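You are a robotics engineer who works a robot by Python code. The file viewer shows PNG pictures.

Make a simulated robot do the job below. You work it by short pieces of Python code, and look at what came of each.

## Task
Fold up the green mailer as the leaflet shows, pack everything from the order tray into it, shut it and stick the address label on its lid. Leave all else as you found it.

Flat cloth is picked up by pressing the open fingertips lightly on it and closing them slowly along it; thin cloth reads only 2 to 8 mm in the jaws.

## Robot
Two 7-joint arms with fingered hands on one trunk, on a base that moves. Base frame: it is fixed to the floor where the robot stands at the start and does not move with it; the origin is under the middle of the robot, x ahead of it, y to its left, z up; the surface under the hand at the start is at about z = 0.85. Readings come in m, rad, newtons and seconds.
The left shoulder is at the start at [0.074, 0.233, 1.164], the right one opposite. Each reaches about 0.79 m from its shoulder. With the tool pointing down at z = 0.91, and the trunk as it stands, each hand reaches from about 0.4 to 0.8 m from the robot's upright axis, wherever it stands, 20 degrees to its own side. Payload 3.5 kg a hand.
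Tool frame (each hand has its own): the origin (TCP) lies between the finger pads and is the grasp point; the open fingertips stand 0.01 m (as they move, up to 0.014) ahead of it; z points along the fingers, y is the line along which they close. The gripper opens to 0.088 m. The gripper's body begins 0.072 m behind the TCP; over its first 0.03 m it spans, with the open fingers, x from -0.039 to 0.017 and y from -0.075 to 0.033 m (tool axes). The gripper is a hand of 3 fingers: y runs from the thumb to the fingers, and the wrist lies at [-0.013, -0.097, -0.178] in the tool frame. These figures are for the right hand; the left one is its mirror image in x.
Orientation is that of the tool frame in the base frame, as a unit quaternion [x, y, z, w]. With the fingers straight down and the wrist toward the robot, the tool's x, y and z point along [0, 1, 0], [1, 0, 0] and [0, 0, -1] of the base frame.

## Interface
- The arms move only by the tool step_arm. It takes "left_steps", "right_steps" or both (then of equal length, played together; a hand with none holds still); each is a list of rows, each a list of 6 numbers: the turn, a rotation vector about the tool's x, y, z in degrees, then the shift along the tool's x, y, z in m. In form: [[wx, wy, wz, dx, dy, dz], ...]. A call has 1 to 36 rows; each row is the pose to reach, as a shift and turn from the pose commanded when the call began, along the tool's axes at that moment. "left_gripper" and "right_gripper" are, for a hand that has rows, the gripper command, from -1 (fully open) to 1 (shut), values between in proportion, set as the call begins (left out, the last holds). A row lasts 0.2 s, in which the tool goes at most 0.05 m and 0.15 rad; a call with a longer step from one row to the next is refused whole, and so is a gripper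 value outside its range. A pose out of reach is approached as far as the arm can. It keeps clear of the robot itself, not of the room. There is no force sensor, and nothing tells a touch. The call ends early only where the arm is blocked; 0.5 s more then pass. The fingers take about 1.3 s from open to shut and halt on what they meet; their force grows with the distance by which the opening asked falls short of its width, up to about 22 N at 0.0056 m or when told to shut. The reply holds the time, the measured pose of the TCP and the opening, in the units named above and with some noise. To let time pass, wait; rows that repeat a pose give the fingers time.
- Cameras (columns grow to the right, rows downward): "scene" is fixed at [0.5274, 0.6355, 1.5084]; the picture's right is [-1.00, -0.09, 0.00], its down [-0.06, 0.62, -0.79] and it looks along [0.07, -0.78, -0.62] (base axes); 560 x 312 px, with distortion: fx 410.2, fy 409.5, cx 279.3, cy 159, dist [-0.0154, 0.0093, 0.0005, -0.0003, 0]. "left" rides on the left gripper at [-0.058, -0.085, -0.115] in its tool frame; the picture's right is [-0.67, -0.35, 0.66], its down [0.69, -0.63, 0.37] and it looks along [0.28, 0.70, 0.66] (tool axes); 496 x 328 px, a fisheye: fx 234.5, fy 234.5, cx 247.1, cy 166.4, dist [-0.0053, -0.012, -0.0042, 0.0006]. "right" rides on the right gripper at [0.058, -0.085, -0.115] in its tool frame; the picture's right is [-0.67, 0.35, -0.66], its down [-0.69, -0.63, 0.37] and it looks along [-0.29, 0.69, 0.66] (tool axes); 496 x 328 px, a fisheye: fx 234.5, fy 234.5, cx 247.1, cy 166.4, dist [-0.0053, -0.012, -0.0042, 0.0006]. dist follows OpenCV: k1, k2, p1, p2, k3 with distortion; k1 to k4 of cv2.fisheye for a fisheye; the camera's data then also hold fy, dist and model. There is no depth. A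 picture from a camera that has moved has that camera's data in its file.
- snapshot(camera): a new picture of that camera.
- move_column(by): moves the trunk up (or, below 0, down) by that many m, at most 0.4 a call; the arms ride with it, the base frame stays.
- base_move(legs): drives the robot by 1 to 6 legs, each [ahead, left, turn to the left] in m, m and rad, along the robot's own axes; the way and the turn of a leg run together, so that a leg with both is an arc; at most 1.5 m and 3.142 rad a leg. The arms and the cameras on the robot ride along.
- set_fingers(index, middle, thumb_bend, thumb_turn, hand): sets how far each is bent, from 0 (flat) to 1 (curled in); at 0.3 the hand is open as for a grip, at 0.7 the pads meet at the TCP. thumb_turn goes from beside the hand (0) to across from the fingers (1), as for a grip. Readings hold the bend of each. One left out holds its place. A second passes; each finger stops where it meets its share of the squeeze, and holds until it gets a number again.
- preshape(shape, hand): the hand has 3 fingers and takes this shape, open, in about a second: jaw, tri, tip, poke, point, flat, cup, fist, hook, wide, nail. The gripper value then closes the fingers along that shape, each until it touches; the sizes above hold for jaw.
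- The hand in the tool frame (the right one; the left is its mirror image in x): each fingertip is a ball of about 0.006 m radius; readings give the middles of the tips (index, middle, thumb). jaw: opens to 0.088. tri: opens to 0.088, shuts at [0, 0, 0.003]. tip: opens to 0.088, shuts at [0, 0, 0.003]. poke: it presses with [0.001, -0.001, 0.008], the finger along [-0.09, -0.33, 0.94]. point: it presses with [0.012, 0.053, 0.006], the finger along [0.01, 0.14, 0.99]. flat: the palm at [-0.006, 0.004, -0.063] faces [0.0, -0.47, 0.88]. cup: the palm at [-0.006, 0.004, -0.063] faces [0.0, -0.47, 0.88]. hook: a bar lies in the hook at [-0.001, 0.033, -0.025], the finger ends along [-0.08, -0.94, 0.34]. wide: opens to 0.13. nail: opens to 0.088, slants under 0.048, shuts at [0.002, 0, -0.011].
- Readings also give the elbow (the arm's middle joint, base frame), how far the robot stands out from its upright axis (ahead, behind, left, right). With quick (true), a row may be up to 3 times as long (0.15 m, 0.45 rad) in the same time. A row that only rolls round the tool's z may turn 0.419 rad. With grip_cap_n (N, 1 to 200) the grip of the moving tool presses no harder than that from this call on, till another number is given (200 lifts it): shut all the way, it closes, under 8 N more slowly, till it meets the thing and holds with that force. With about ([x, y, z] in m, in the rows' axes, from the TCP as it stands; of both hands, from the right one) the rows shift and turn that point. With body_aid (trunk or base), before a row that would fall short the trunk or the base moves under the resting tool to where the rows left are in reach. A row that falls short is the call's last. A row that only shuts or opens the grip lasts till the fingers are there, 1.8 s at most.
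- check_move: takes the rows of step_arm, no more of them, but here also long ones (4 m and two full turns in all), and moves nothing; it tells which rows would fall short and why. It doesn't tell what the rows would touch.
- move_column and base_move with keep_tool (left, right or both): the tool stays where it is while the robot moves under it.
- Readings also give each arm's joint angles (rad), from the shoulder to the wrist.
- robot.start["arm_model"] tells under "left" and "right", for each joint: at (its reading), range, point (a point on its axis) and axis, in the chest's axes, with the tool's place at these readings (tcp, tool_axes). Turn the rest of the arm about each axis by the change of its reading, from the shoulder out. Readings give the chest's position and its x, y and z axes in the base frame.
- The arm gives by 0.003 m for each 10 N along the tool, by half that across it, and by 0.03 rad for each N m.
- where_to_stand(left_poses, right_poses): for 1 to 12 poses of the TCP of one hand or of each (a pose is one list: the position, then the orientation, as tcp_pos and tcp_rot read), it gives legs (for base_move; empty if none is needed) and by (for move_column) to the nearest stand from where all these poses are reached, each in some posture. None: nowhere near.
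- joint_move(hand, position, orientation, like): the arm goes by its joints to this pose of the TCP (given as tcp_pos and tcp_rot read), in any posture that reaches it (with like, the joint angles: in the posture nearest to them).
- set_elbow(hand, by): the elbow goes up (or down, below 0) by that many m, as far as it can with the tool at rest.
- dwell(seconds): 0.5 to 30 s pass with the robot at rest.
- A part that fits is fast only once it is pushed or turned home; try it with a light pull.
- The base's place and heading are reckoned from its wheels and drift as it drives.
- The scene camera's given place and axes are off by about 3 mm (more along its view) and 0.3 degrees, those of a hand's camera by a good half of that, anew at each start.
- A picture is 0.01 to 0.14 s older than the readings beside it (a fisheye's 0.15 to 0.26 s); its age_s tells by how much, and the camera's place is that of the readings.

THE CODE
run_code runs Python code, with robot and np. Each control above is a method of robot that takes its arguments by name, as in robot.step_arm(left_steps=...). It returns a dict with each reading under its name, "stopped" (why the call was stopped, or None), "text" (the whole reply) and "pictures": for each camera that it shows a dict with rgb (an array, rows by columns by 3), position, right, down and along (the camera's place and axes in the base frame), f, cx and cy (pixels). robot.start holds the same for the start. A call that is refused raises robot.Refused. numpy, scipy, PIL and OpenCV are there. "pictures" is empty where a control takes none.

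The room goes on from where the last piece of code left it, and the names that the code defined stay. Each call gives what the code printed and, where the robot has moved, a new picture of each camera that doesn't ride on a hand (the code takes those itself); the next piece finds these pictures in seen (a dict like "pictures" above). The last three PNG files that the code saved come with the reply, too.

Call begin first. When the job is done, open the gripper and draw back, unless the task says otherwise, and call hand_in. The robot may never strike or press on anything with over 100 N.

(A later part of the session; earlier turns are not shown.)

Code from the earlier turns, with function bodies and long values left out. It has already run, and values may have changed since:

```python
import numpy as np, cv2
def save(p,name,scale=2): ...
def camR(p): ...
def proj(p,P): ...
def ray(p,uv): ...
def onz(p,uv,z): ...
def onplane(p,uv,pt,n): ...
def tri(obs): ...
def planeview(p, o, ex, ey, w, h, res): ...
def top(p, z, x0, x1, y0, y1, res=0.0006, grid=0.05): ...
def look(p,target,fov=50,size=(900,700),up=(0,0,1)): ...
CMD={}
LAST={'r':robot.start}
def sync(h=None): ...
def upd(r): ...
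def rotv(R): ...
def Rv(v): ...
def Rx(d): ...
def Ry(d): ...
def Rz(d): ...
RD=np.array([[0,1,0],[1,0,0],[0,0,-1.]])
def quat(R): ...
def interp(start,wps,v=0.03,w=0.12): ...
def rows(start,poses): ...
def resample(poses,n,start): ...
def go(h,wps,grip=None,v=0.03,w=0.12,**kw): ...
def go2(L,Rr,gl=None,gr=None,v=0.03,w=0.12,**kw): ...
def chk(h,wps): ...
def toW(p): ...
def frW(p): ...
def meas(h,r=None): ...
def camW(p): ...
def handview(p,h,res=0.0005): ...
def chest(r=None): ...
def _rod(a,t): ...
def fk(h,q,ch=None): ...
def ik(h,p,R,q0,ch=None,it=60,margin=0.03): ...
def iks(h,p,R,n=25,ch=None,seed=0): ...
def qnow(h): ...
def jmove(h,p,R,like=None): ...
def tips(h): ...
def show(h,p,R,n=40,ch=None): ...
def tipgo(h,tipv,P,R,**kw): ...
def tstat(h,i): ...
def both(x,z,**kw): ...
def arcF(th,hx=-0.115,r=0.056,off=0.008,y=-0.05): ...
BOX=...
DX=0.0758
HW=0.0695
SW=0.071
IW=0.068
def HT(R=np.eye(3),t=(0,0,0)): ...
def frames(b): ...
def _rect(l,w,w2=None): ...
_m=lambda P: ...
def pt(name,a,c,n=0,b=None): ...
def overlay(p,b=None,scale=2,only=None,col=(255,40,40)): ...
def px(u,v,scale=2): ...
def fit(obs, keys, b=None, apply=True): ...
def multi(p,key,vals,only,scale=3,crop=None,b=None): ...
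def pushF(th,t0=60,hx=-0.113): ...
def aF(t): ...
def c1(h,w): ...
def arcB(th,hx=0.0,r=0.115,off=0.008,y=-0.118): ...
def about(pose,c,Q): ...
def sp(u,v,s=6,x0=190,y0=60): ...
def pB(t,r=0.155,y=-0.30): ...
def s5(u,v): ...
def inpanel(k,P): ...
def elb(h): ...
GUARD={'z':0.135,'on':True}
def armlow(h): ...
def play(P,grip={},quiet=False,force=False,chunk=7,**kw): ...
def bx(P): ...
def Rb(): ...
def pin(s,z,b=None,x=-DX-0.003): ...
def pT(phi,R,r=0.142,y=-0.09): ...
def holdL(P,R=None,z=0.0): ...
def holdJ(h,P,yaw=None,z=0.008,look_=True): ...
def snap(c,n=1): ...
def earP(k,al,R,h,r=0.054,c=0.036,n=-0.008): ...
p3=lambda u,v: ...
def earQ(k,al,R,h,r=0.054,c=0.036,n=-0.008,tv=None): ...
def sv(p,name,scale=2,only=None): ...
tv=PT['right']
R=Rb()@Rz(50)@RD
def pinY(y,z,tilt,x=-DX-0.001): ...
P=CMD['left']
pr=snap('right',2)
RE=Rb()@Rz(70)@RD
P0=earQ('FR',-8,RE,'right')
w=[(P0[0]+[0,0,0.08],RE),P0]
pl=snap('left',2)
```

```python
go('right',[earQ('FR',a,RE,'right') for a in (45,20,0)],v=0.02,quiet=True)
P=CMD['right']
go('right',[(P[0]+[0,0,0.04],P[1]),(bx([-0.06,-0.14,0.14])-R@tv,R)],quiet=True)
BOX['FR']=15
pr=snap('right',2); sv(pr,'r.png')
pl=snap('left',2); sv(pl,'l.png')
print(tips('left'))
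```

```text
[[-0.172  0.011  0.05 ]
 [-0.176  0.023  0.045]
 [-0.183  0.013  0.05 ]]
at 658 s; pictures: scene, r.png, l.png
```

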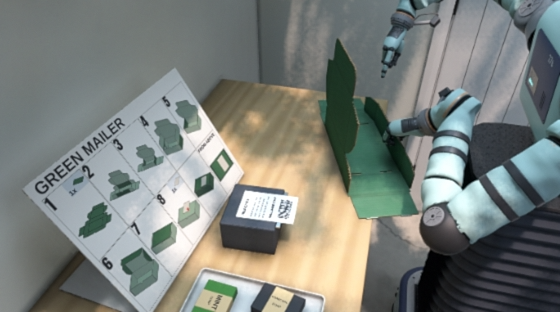

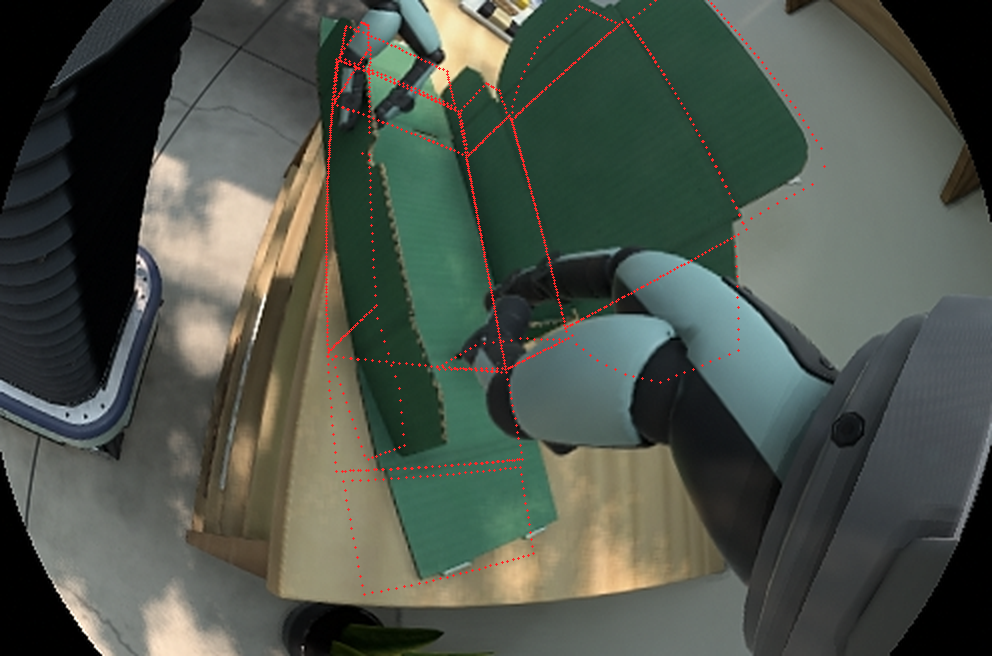

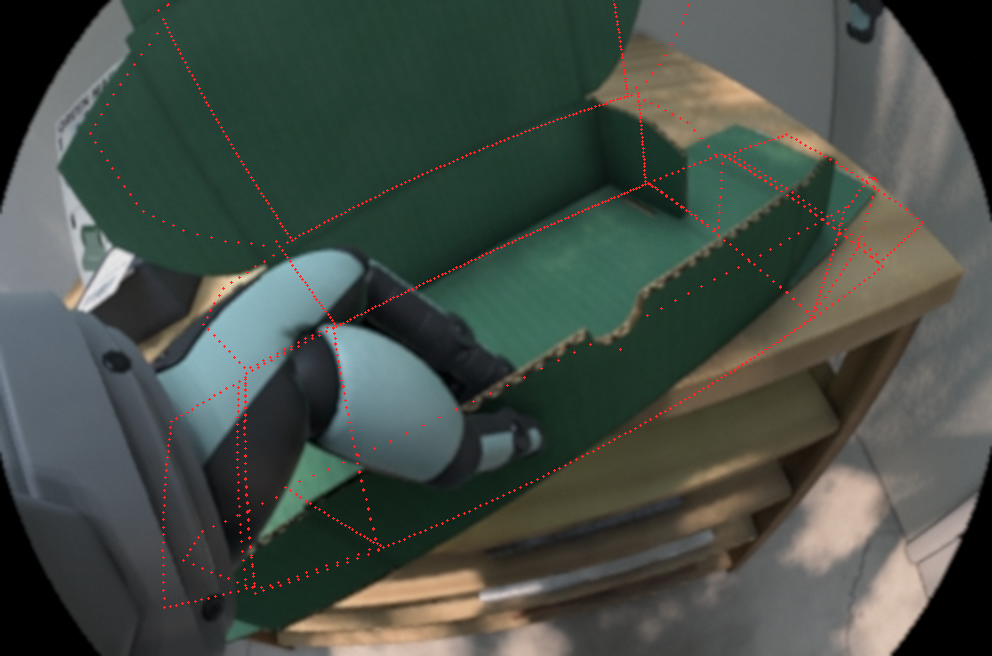

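```python
r=upd(robot.base_move(legs=[[-0.05,0,0]],keep_tool='left')); print(r['text'][:200]); sync()
print(meas('left')[0],meas('right')[0],chest()[0],qnow('left'),elb('left'))
P=CMD['left']; c=P[0].copy()
P1=about(P,c,Rz(-26)); P1=(P1[0]+[-0.012,0.04,0.0],P1[1])
print(c1('left',[P1]))
go('left',[P1],v=0.008,w=0.04)
BOX.update(x=-0.11,y=0.02,yaw=0)
pr=snap('right',2); sv(pr,'r.png')
pl=snap('left',2); sv(pl,'l.png')
```

```text
time: 659.8
left_tcp_pos: [0.32, -0.244, 0.9004]
left_tcp_rot: [0.67, 0.702, -0.168, 0.173]
left_grip_width: 0.0
left_shape: jaw
left_bend: [0.7, 0.71, 0.7, 1.0]
left_fingertips: [[-0.0053, 0.0036, 0.
[-0.175  0.017  0.05 ] [-0.189 -0.21   0.141] [-0.576  0.043  0.323] [ 0.878  0.508 -1.087  2.178  0.836 -1.92   2.499] [-0.304  0.372  0.139]
every row is in reach
left at [-0.188  0.058  0.053] err [-0.5  0.6  2.2] deg [-0.   0.1  0.2] w 0.0 elb [-0.31  0.45  0.19] q [ 0.9  0.8 -1.1  2.2  0.9 -1.2  1.9]
at 663 s; pictures: scene, r.png, l.png
```

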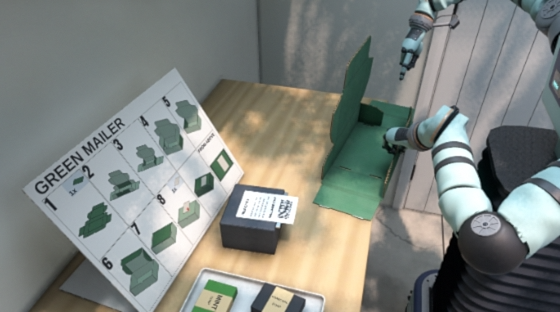

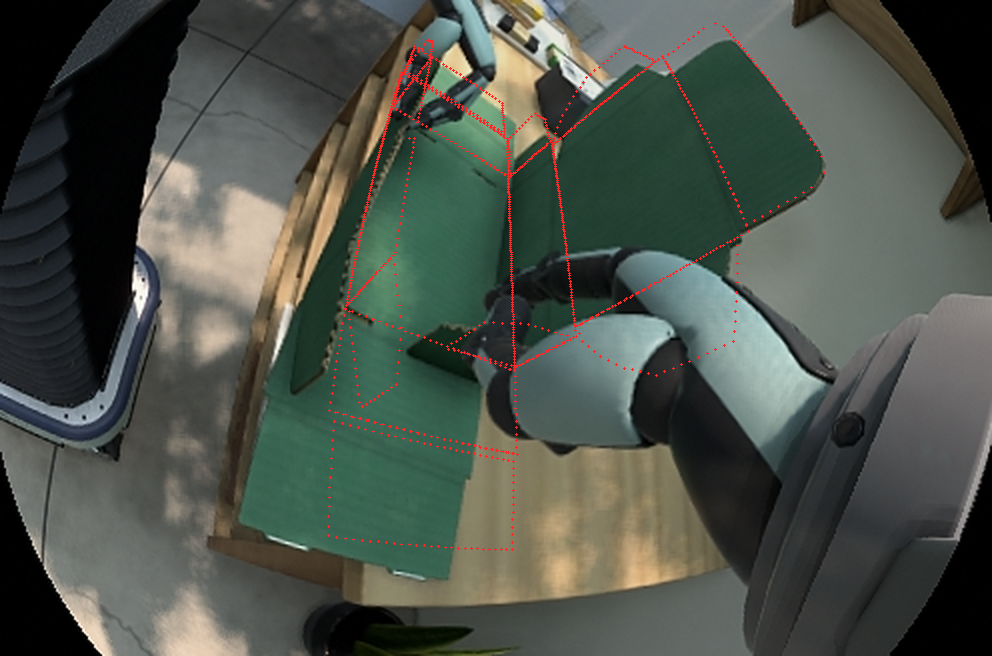

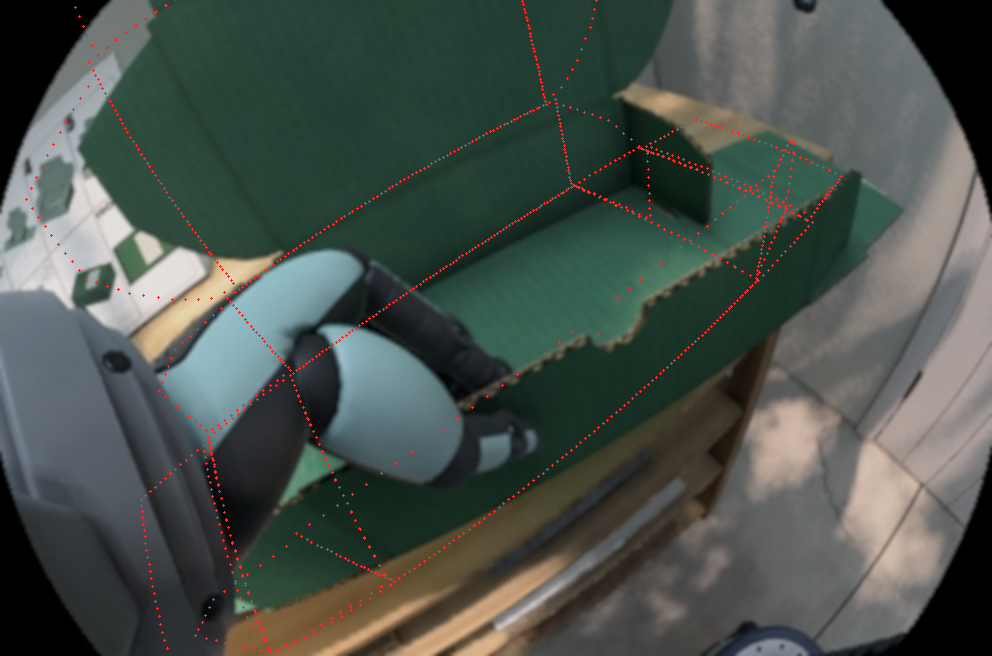

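```python
P=CMD['left']; c=P[0].copy()
P1=about(P,c,Rz(13)); P1=(P1[0]+[0.004,0.0,-0.001],P1[1])
go('left',[P1],v=0.008,w=0.03)
pr=snap('right',2); sv(pr,'r.png')
pl=snap('left',2); sv(pl,'l.png')
```

```text
left at [-0.183  0.058  0.051] err [0.1 1.3 2. ] deg [-0.3 -0.1 -0. ] w 0.0 elb [-0.32  0.44  0.17] q [ 0.9  0.8 -1.1  2.3  0.8 -1.5  2.2]
at 665 s; pictures: scene, r.png, l.png
```

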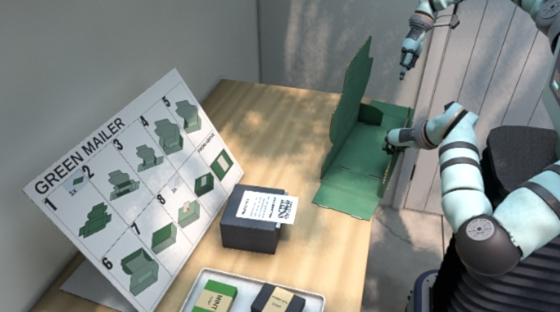

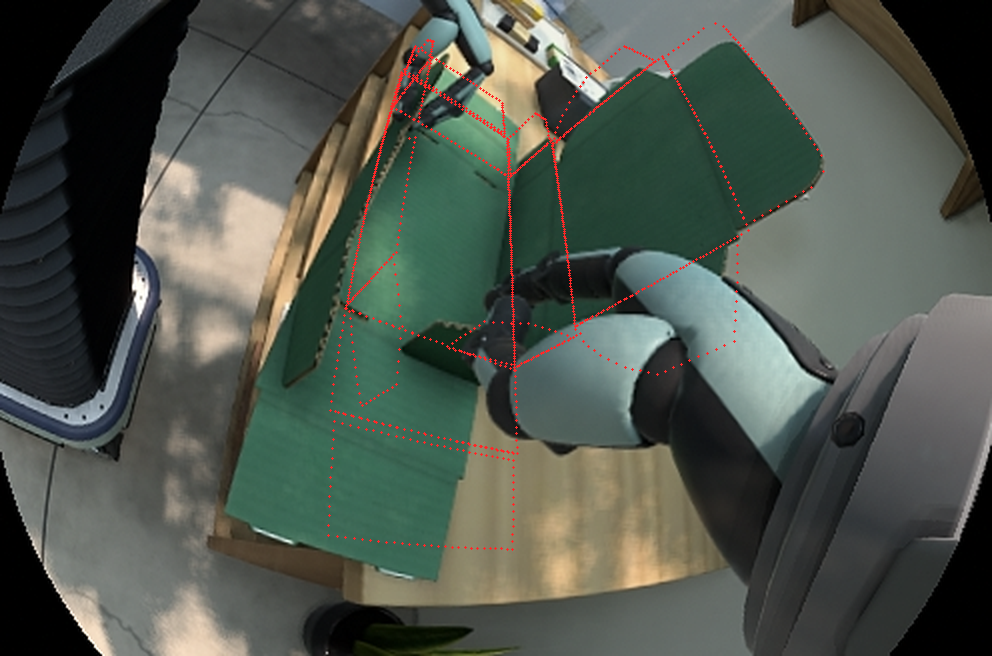

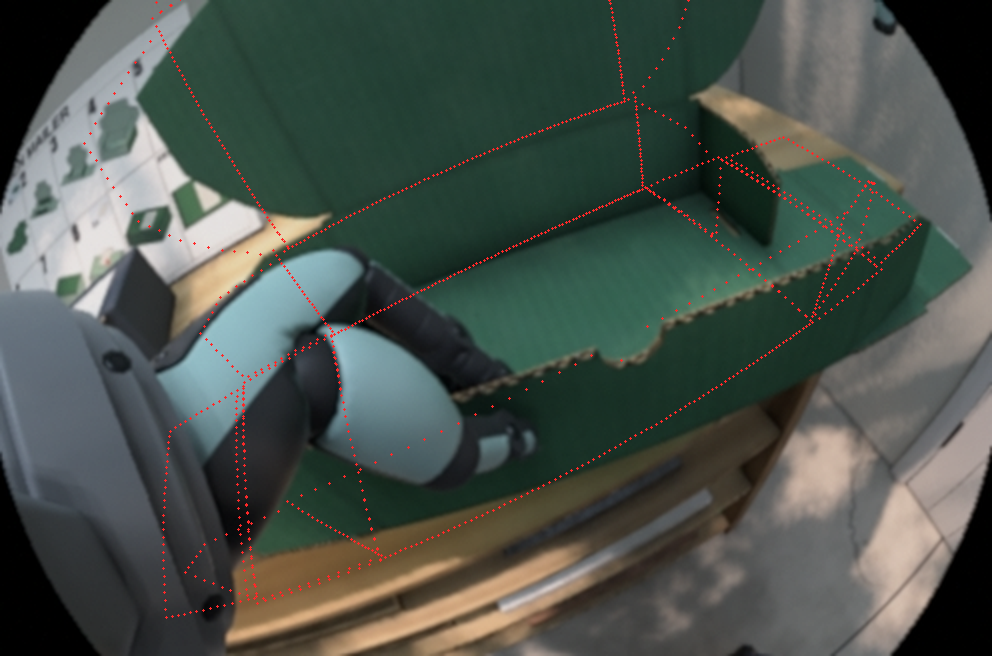

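```python
from scipy.optimize import least_squares
def fit2(obs,keys,apply=True,prior=None):
    # obs: (pic,panel,a,c,u,v) with u,v at scale 2
    def res(x):
        b=dict(BOX); b.update(dict(zip(keys,x))); o=[]
        for p,k,a,c,u,v in obs:
            P=pt(k,a,c,0,b); uv=np.asarray(proj(p,np.array([P]))).reshape(-1)[:2]
            o+=list(uv-np.asarray(px(u,v)))
        return o
    x0=np.array([BOX[k] for k in keys],float)
    s=least_squares(res,x0,x_scale=[0.001 if k in 'xyz' else 1 for k in keys])
    print({k:round(float(v),4) for k,v in zip(keys,s.x)},'res',np.round(s.fun,1))
    if apply: BOX.update({k:float(v) for k,v in zip(keys,s.x)})
print(pt('IR',IW,0.0725),pt('SR',SW,DX),pt('F',HW,0.1), pt('FR',0.07,0.01), pt('FR',0.07,-0.01))
fit2([(pr,'IR',IW,-0.0725,226,513),(pr,'IR',IW,0.0725,437,581),(pr,'SR',SW,-DX,257,386),(pr,'SR',SW,DX,462,479),(pr,'SL',0,-DX,515,178)][:4],['x','y','yaw'])
sv(pr,'r.png')
```

```text
[-0.037 -0.241  0.001] [-0.034 -0.167  0.001] [-0.188 -0.08   0.07 ] [-0.167 -0.161 -0.008] [-0.168 -0.161  0.012]
{'x': -0.1247, 'y': 0.0047, 'yaw': -10.3377} res [-3.1 -0.7  3.2  0.5  0.   0.3  1.4 -0.3]
at 665 s; pictures: r.png
```

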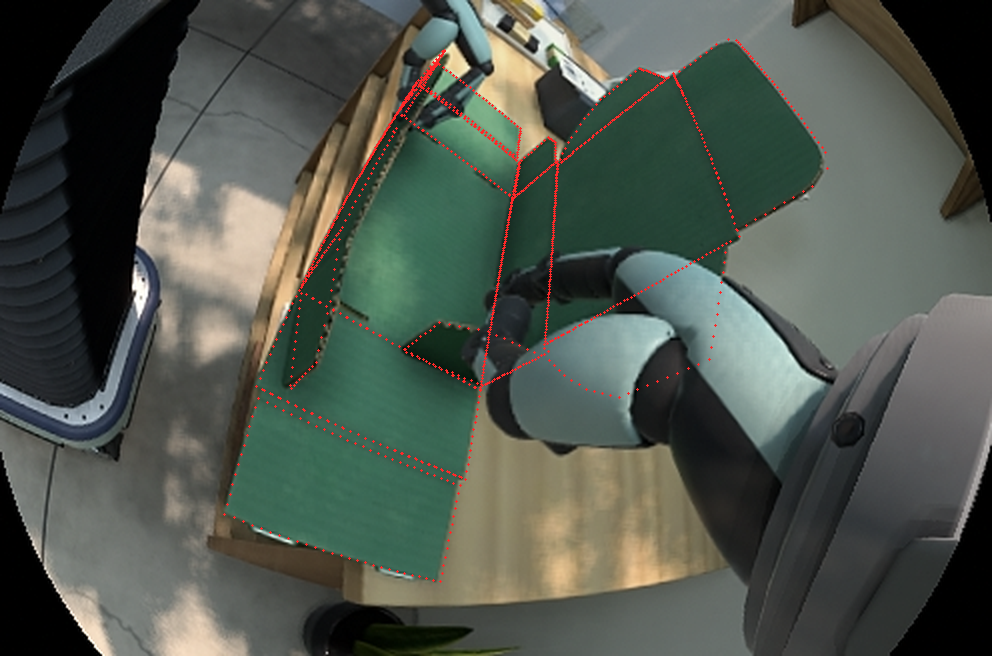

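```python
BOX['FR']=10
R=Rz(60)@RD
A=bx([-DX-0.03,-0.10,0.022]); Bp=bx([-DX-0.007,-0.10,0.022])+[0.031,0.0,0]
w=[(A+[0,0,0.10]-R@tv,R),(A-R@tv,R),(Bp-R@tv,R)]
print(c1('right',w))
go('right',w[:2],quiet=True)
go('right',w[2:],v=0.008)
go('right',[(Bp+[-0.02,0,0]-R@tv,R),(Bp+[-0.02,0,0.1]-R@tv,R),(np.array([-0.15,-0.14,0.14])-R@tv,Rz(55)@RD)],quiet=True)
BOX.update(x=-0.11,y=0.005,yaw=0)
pr=snap('right',2); sv(pr,'r.png')
```

```text
every row is in reach
Traceback (most recent call last):
  File "code109", line 6, in <module>
    go('right',w[:2],quiet=True)
    ~~^^^^^^^^^^^^^^^^^^^^^^^^^^
  File "code62", line 16, in play
    if 'every row is in reach' not in t or 'short' in t: raise RuntimeError('CHECK: '+t.split('\n')[0])
                                                         ^^^^^^^^^^^^^^^^^^^^^^^^^^^^^^^^^^^^^^^^^^^^^^
RuntimeError: CHECK: right hand would fall short: row 4 (row 4: joint 4 at its end (1 is at the shoulder); short by 0.007 m and 0.0 rad; another posture of the arm reaches the last pose; with body_aid the robot looks for a place from which the rows are in reach)
at 665 s; pictures: scene
```

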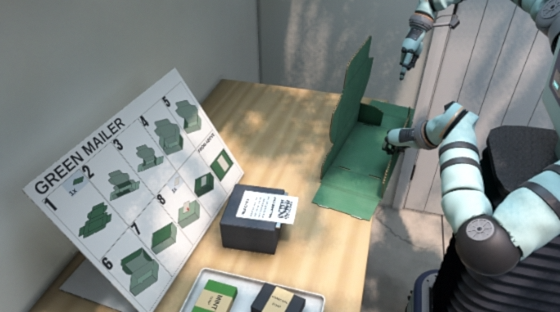

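```python
R=Rz(88)@RD
w=[(A+[0,-0.02,0.085]-R@tv,R),(A-R@tv,R),(Bp-R@tv,R)]
print(c1('right',w))
go('right',w[:2],quiet=True)
go('right',w[2:],v=0.008)
go('right',[(Bp+[-0.02,0,0]-R@tv,R),(Bp+[-0.02,0,0.09]-R@tv,R),(np.array([-0.15,-0.14,0.14])-R@tv,Rz(60)@RD)],quiet=True)
BOX.update(x=-0.11,y=0.005,yaw=0)
pr=snap('right',2); sv(pr,'r.png')
```

```text
every row is in reach
right at [-0.186 -0.133  0.022] err [-1.7  0.2  0. ] deg [-0.1 -0.1 -0.2] w 0.0 elb [-0.38 -0.44  0.23] q [ 0.8  1.1 -0.8  2.   2.  -1.2 -0.4]
at 672 s; pictures: scene, r.png
```

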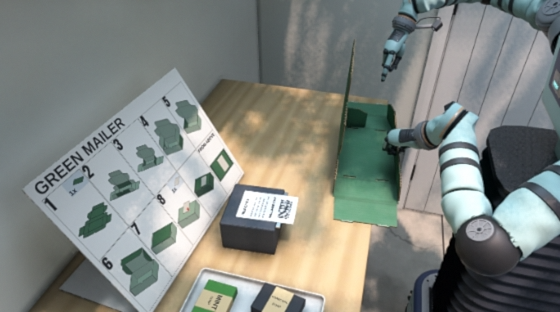

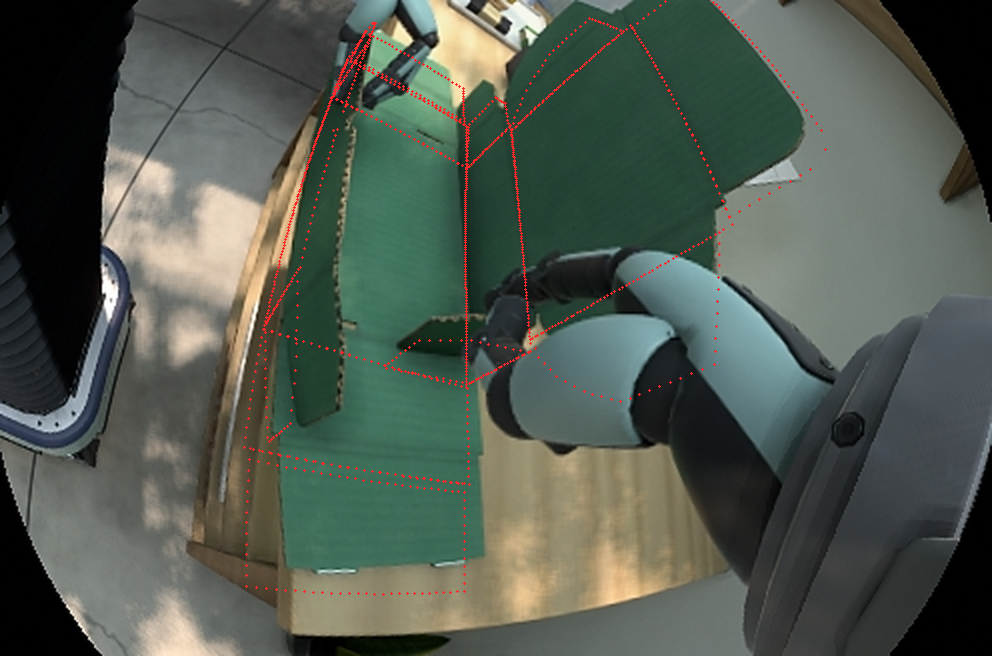

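```python
P=CMD['left']
go('left',[P,P],grip=-0.1,quiet=True)
go('left',[(P[0]+[0,0.02,0.07],P[1])],v=0.02,quiet=True)
GUARD['z']=0.135
go('left',[(np.array([-0.12,0.09,0.14]),Rz(-80)@RD)],grip=-1)
pr=snap('right',2)
fit2([(pr,'IR',IW,-0.0725,286,568),(pr,'IR',IW,0.0725,484,555),(pr,'SR',SW,DX,481,455)],['x','y','yaw'])
sv(pr,'r.png')
pl=snap('left',2); sv(pl,'l.png')
```

```text
left at [-0.121  0.09   0.141] err [-0.7  0.3  1.4] deg [-0.   0.1  0.1] w 0.088 elb [-0.26  0.44  0.28] q [ 1.3  0.9 -1.   1.8  1.9 -1.3  0.1]
{'x': -0.1121, 'y': 0.0217, 'yaw': 5.0361} res [-2.4  0.4  2.9  0.2  1.  -1. ]
at 679 s; pictures: scene, r.png, l.png
```

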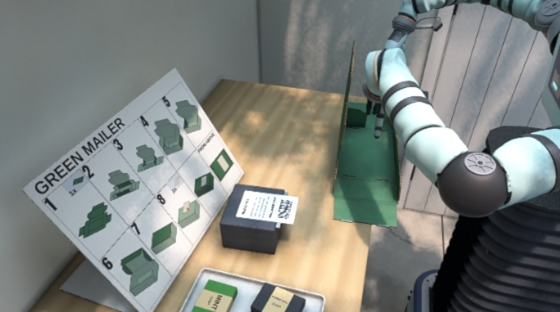

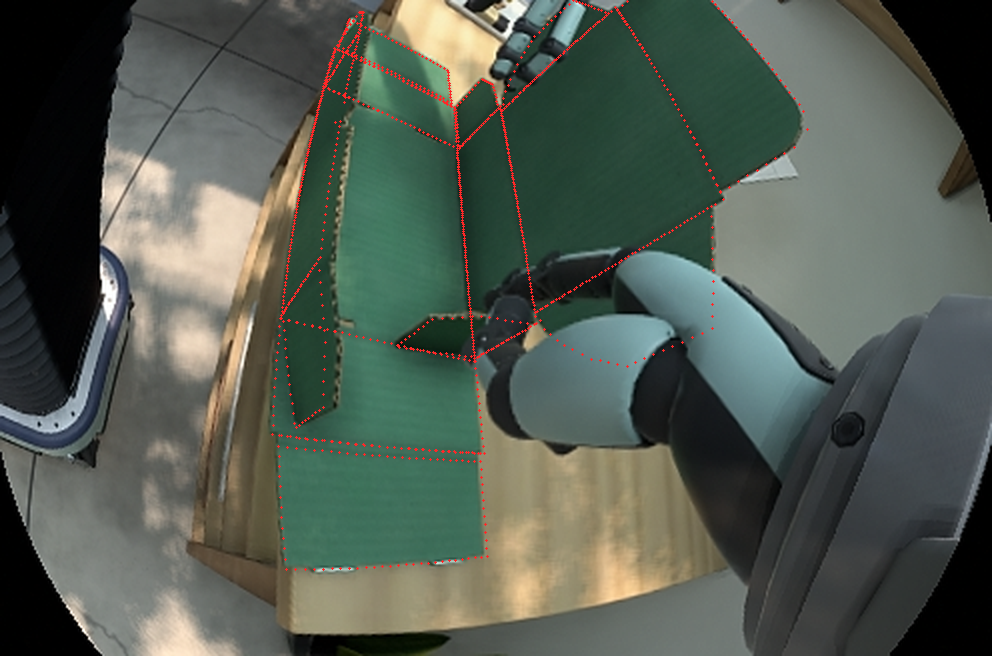

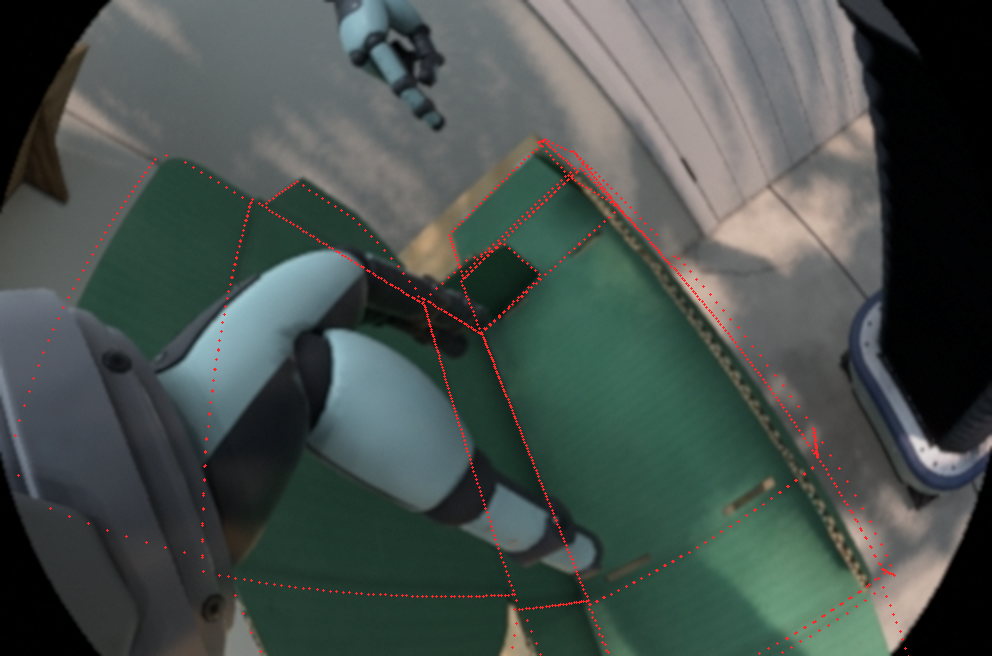

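```python
BOX['F']=93
holdJ('left',(0.012,0.055))
R=Rb()@Rz(60)@RD
w=[(bx([-0.04,-0.06,0.11])-R@tv,R),(bx([-0.04,-0.06,0.055])-R@tv,R)]
go('right',w,quiet=True)
go('right',[(bx([-0.082,-0.06,0.055])-R@tv,R)],v=0.008)
go('right',[(bx([-0.05,-0.06,0.055])-R@tv,R),(bx([-0.05,-0.06,0.10])-R@tv,R),(bx([-0.06,-0.15,0.13])-R@tv,R)],v=0.02,quiet=True)
pr=snap('right',2)
save(multi(pr,'F',[80,85,90,95],['F','SR','B'],scale=2),'m.png',1)
```

```text
left at [-0.105  0.076  0.013] err [ 0.  -1.   4.7] deg [-0.4 -0.5  0.5] w 0.0873 elb [-0.28  0.42  0.21] q [ 1.1  0.7 -1.1  1.7  1.6 -1.1  0. ]
hold [0.011 0.01  0.011]
right at [-0.203 -0.098  0.054] err [-1.4  1.2 -1. ] deg [-0.1 -0.5  0.1] w 0.0806 elb [-0.37 -0.44  0.25] q [ 0.8  1.2 -0.9  2.2  1.5 -1.1  0.3]
at 689 s; pictures: scene, m.png
```

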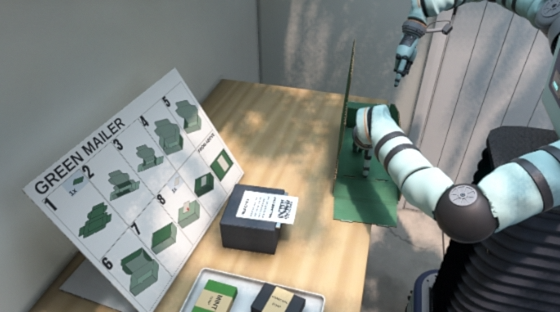

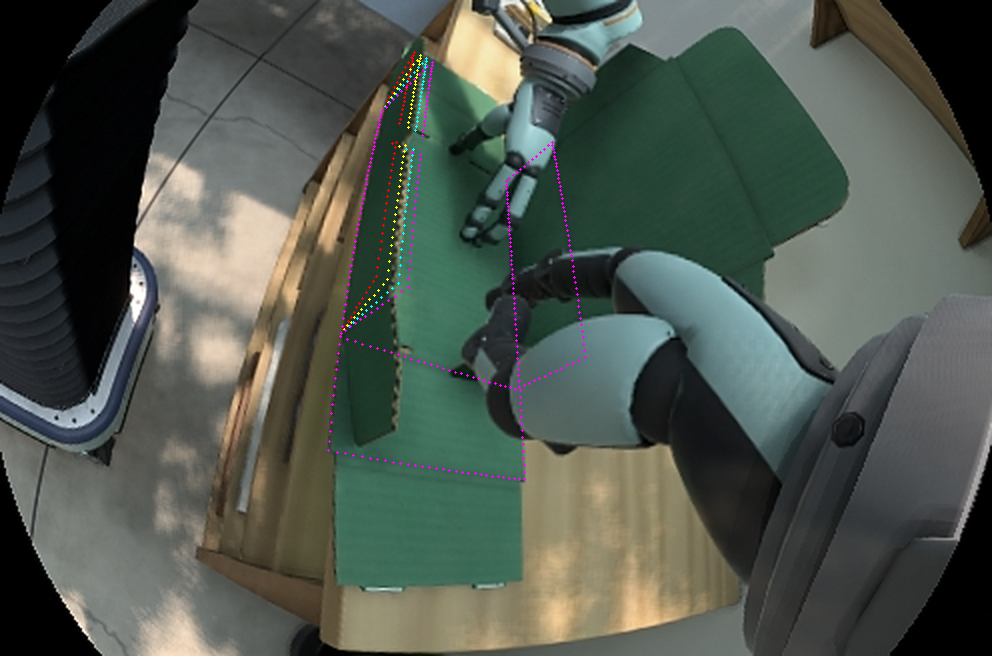

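```python
BOX['F']=88
RE=Rb()@Rz(75)@RD
P0=earQ('FR',-8,RE,'right',c=0.026)
go('right',[(P0[0]+[0,0,0.075],RE),P0],quiet=True)
go('right',[earQ('FR',a,RE,'right',c=0.026) for a in range(0,71,10)],v=0.012)
BOX['FR']=70
pl=snap('left',2); sv(pl,'l.png')
pr=snap('right',2); sv(pr,'r.png')
```

```text
right at [-0.129 -0.173  0.028] err [-1.8  2.2  0.6] deg [-0.1  0.1  0.1] w 0.0805 elb [-0.37 -0.44  0.24] q [ 0.8  1.1 -0.8  1.8  2.1 -1.2 -0.5]
at 694 s; pictures: scene, l.png, r.png
```

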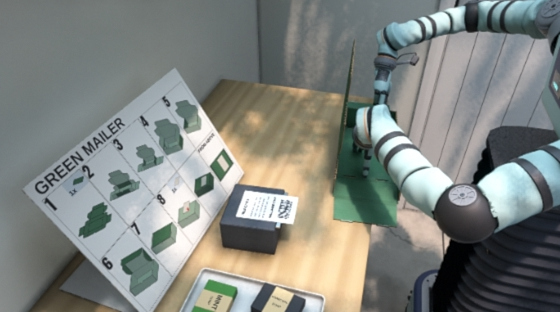

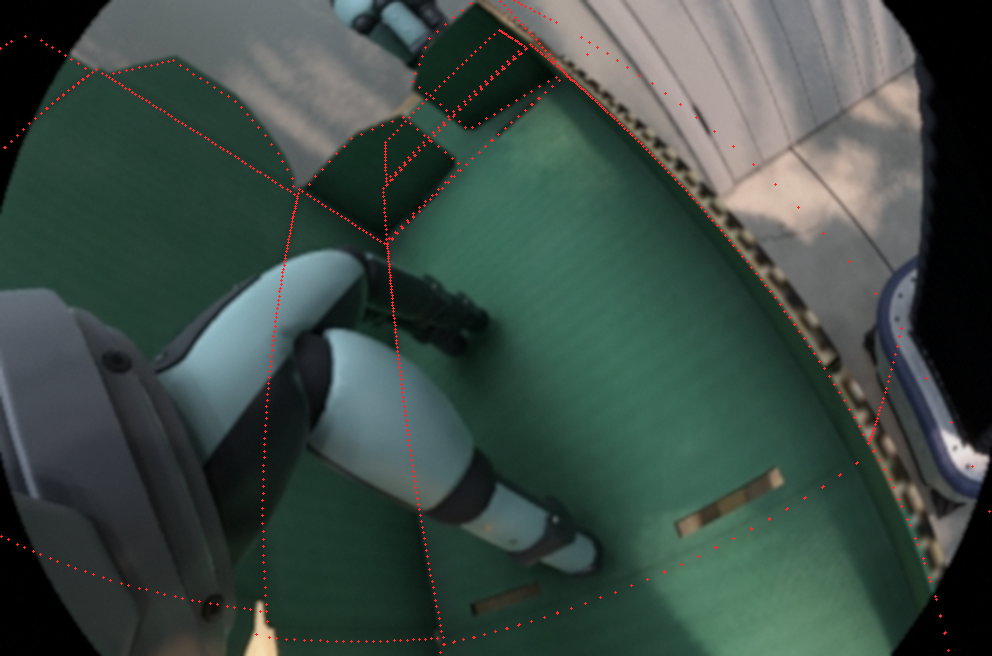

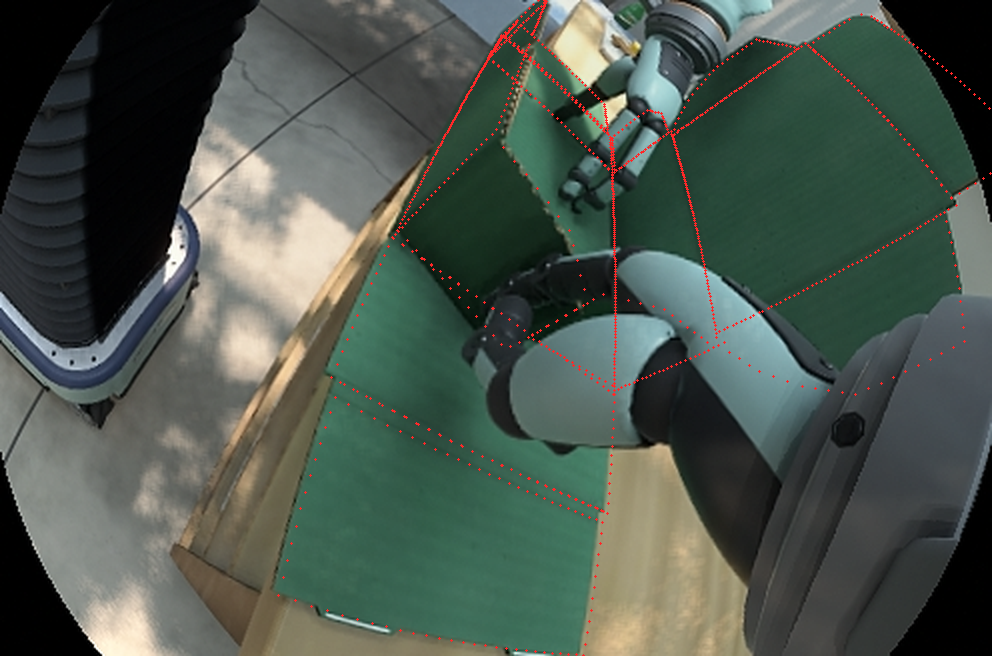

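```python
go('right',[earQ('FR',a,RE,'right',c=0.022) for a in (80,90,100,110,120,129,137)],v=0.01)
upd(robot.dwell(seconds=0.5))
pl=snap('left',2); save(multi(pl,'FR',[125,135,145],['FR','F'],scale=2),'l.png',1)
go('right',[earQ('FR',a,RE,'right',c=0.026) for a in (120,105,90,75)],v=0.02,quiet=True)
pl=snap('left',2); save(multi(pl,'FR',[85,95,105],['FR','F'],scale=2),'l2.png',1)
pr=snap('right',2); save(multi(pr,'FR',[85,95,105],['FR','F'],scale=2),'r.png',1)
```

```text
right at [-0.138 -0.115  0.025] err [-0.8  0.9  1.3] deg [-0.1  0.1 -0.1] w 0.0805 elb [-0.35 -0.42  0.22] q [ 0.9  1.  -0.9  1.8  1.9 -1.1 -0.3]
at 698 s; pictures: scene, l.png, l2.png, r.png
```

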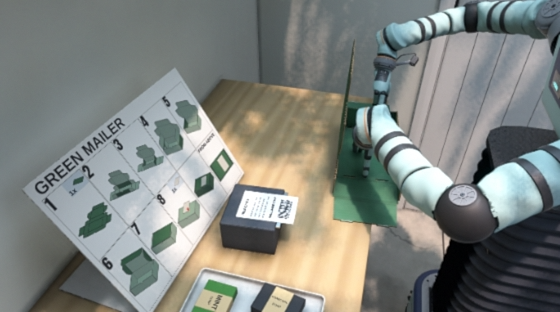

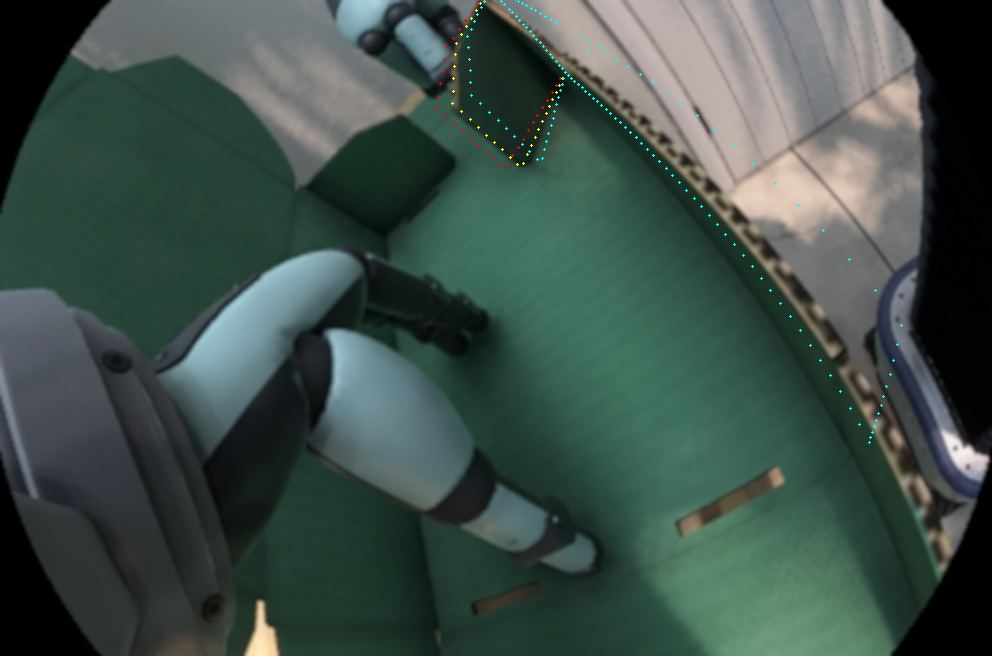

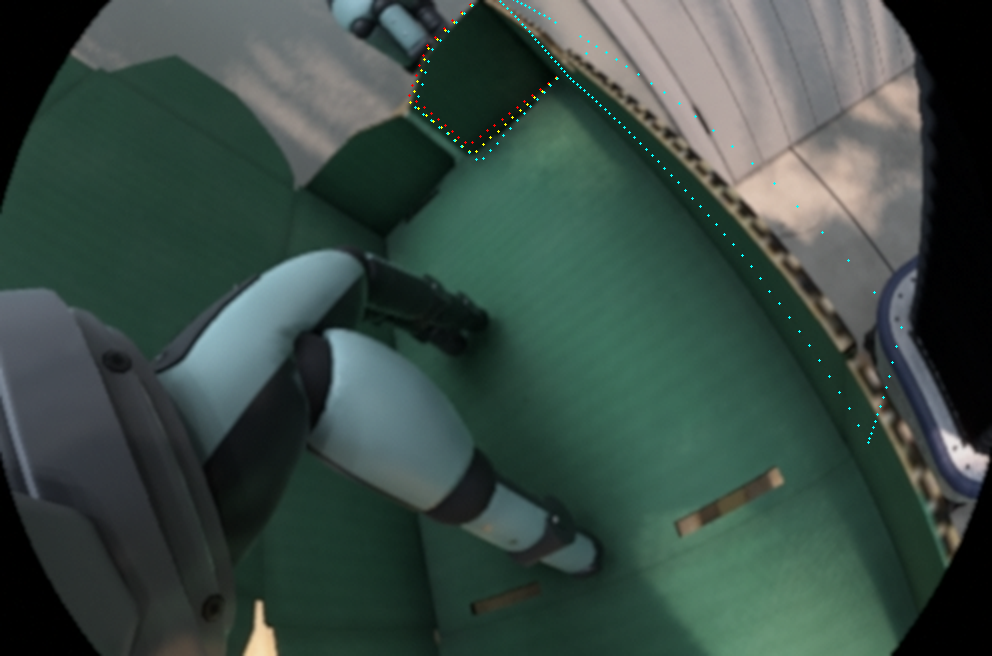

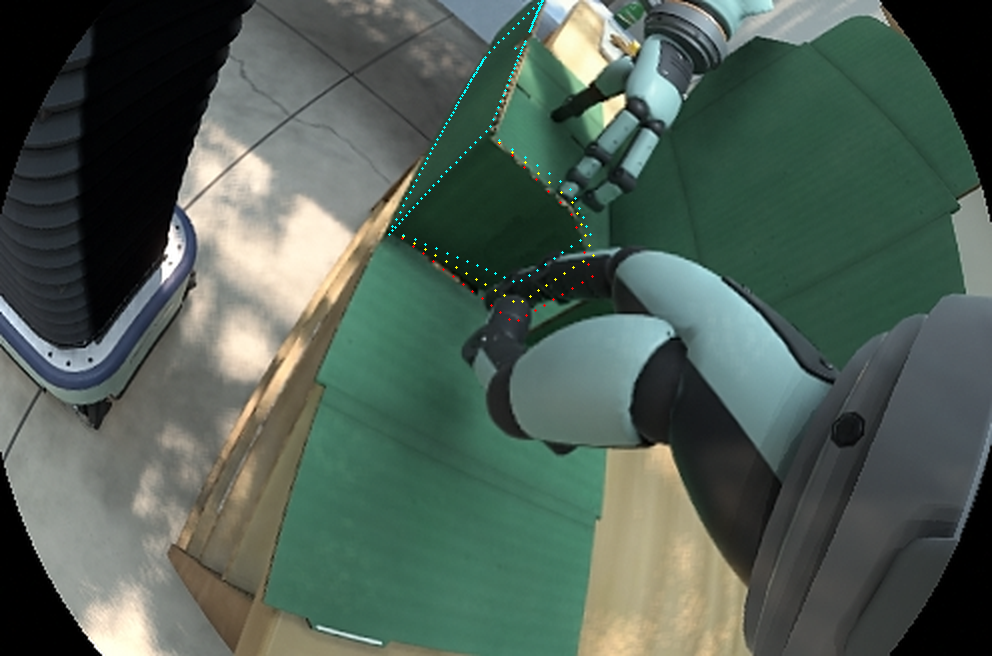

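```python
BOX['FR']=94
RE=Rb()@Rz(80)@RD
w=[earQ('BR',a,RE,'right',c=0.022) for a in (75,85,95,105,115,124,132,139)]
print(c1('right',w))
go('right',w,v=0.012)
upd(robot.dwell(seconds=0.5))
pl=snap('left',2); save(multi(pl,'BR',[125,135,145],['BR','B'],scale=2),'l.png',1)
go('right',[earQ('BR',a,RE,'right',c=0.026) for a in (120,105,90,75)],v=0.02,quiet=True)
pl=snap('left',2); save(multi(pl,'BR',[85,95,105],['BR','B'],scale=2),'l2.png',1)
go('right',[(bx([-0.0,-0.17,0.03])-RE@tv,RE),(bx([-0.04,-0.17,0.12])-RE@tv,RE)],quiet=True)
pr=snap('right',2); sv(pr,'r.png')
```

```text
every row is in reach
right at [-0.067 -0.106  0.02 ] err [-0.9  1.5 -0.6] deg [-0.1 -0.  -0.1] w 0.0804 elb [-0.3  -0.37  0.21] q [ 1.   0.9 -0.9  1.5  2.1 -1.3 -0.5]
at 704 s; pictures: scene, l.png, l2.png, r.png
```

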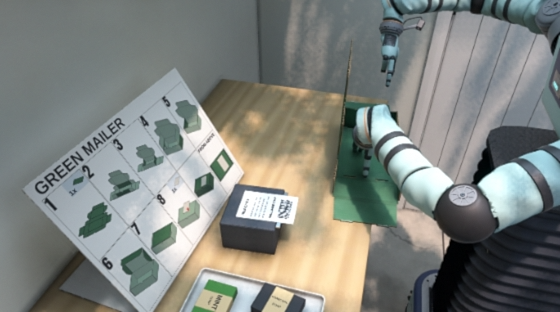

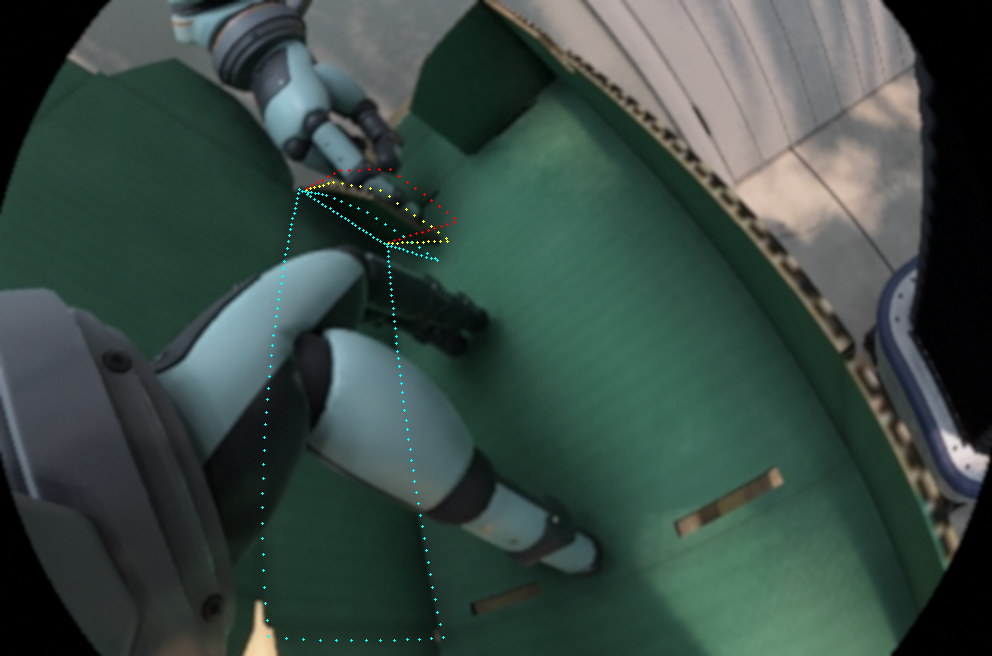

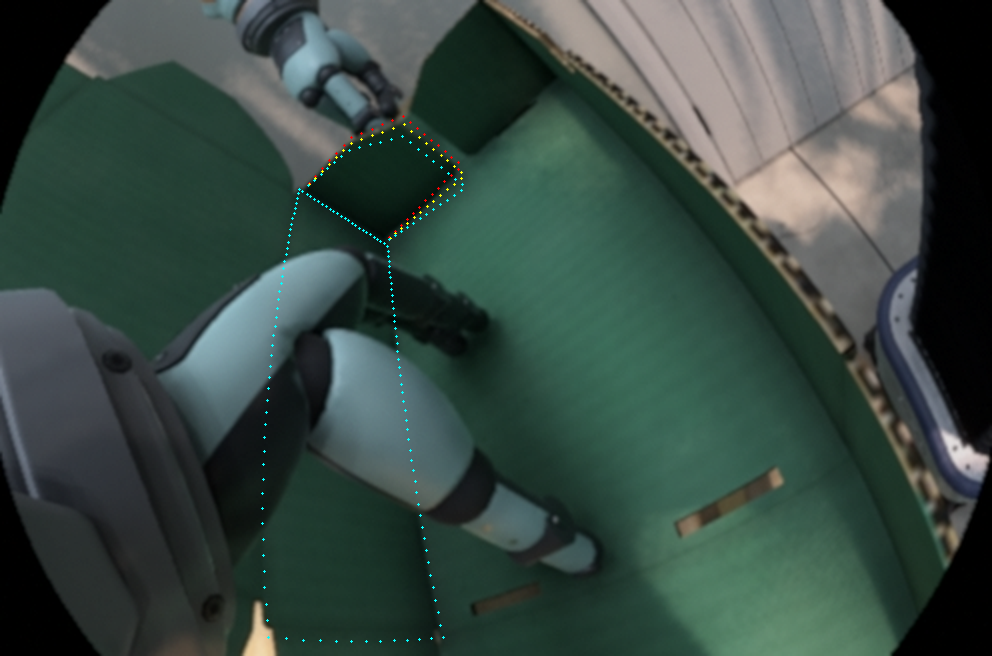

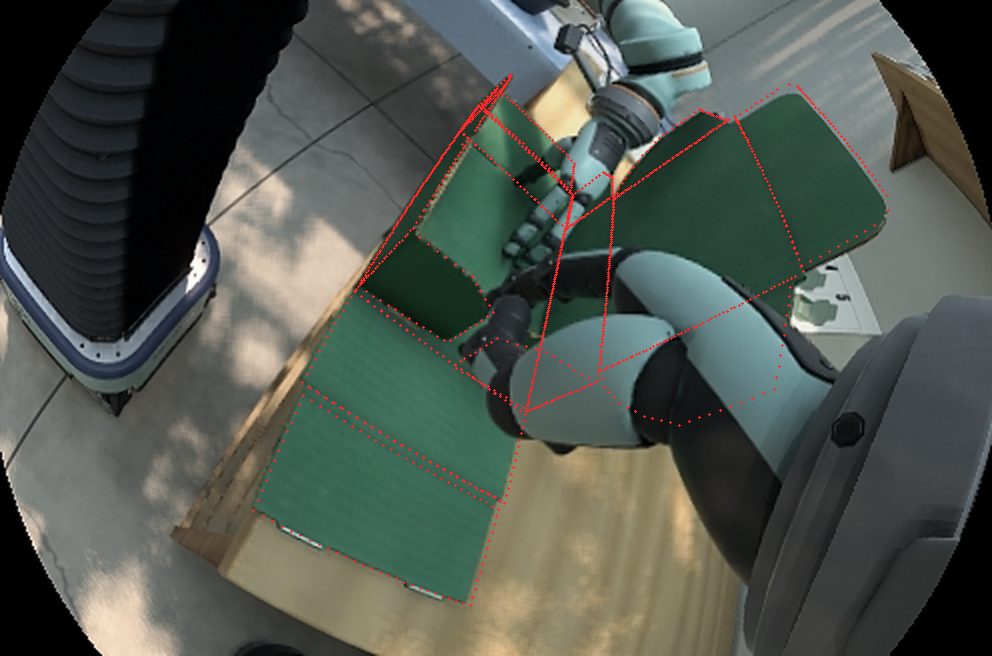

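```python
BOX['BR']=95
sync('left'); P=CMD['left']
go('left',[(P[0]+[0,0,0.02],P[1]),(P[0]+[-0.02,0.03,0.12],P[1]),(P[0]+[-0.06,0.14,0.13],P[1])],quiet=True)
upd(robot.preshape(shape='point',hand='left')); sync('left')
upd(robot.preshape(shape='jaw',hand='right')); sync('right')
go('right',[(bx([-0.02,-0.12,0.14]),Rb()@Rz(80)@RD)],grip=-1,quiet=True)
holdJ('right',(0.012,-0.035))
print(tips('left'),meas('left')[0])
pr=snap('right',2); sv(pr,'r.png')
pl=snap('left',2); sv(pl,'l.png')
```

```text
right at [-0.097 -0.013  0.011] err [-0.  -0.7  3.2] deg [ 0.9 -0.2  0.4] w 0.0851 elb [-0.28 -0.33  0.2 ] q [ 1.   0.7 -1.   1.6  1.8 -1.2 -0.3]
hold [0.01 0.01 0.01]
[[-0.159  0.164  0.141]
 [-0.156  0.223  0.191]
 [-0.17   0.186  0.165]] [-0.162  0.215  0.143]
at 716 s; pictures: scene, r.png, l.png
```

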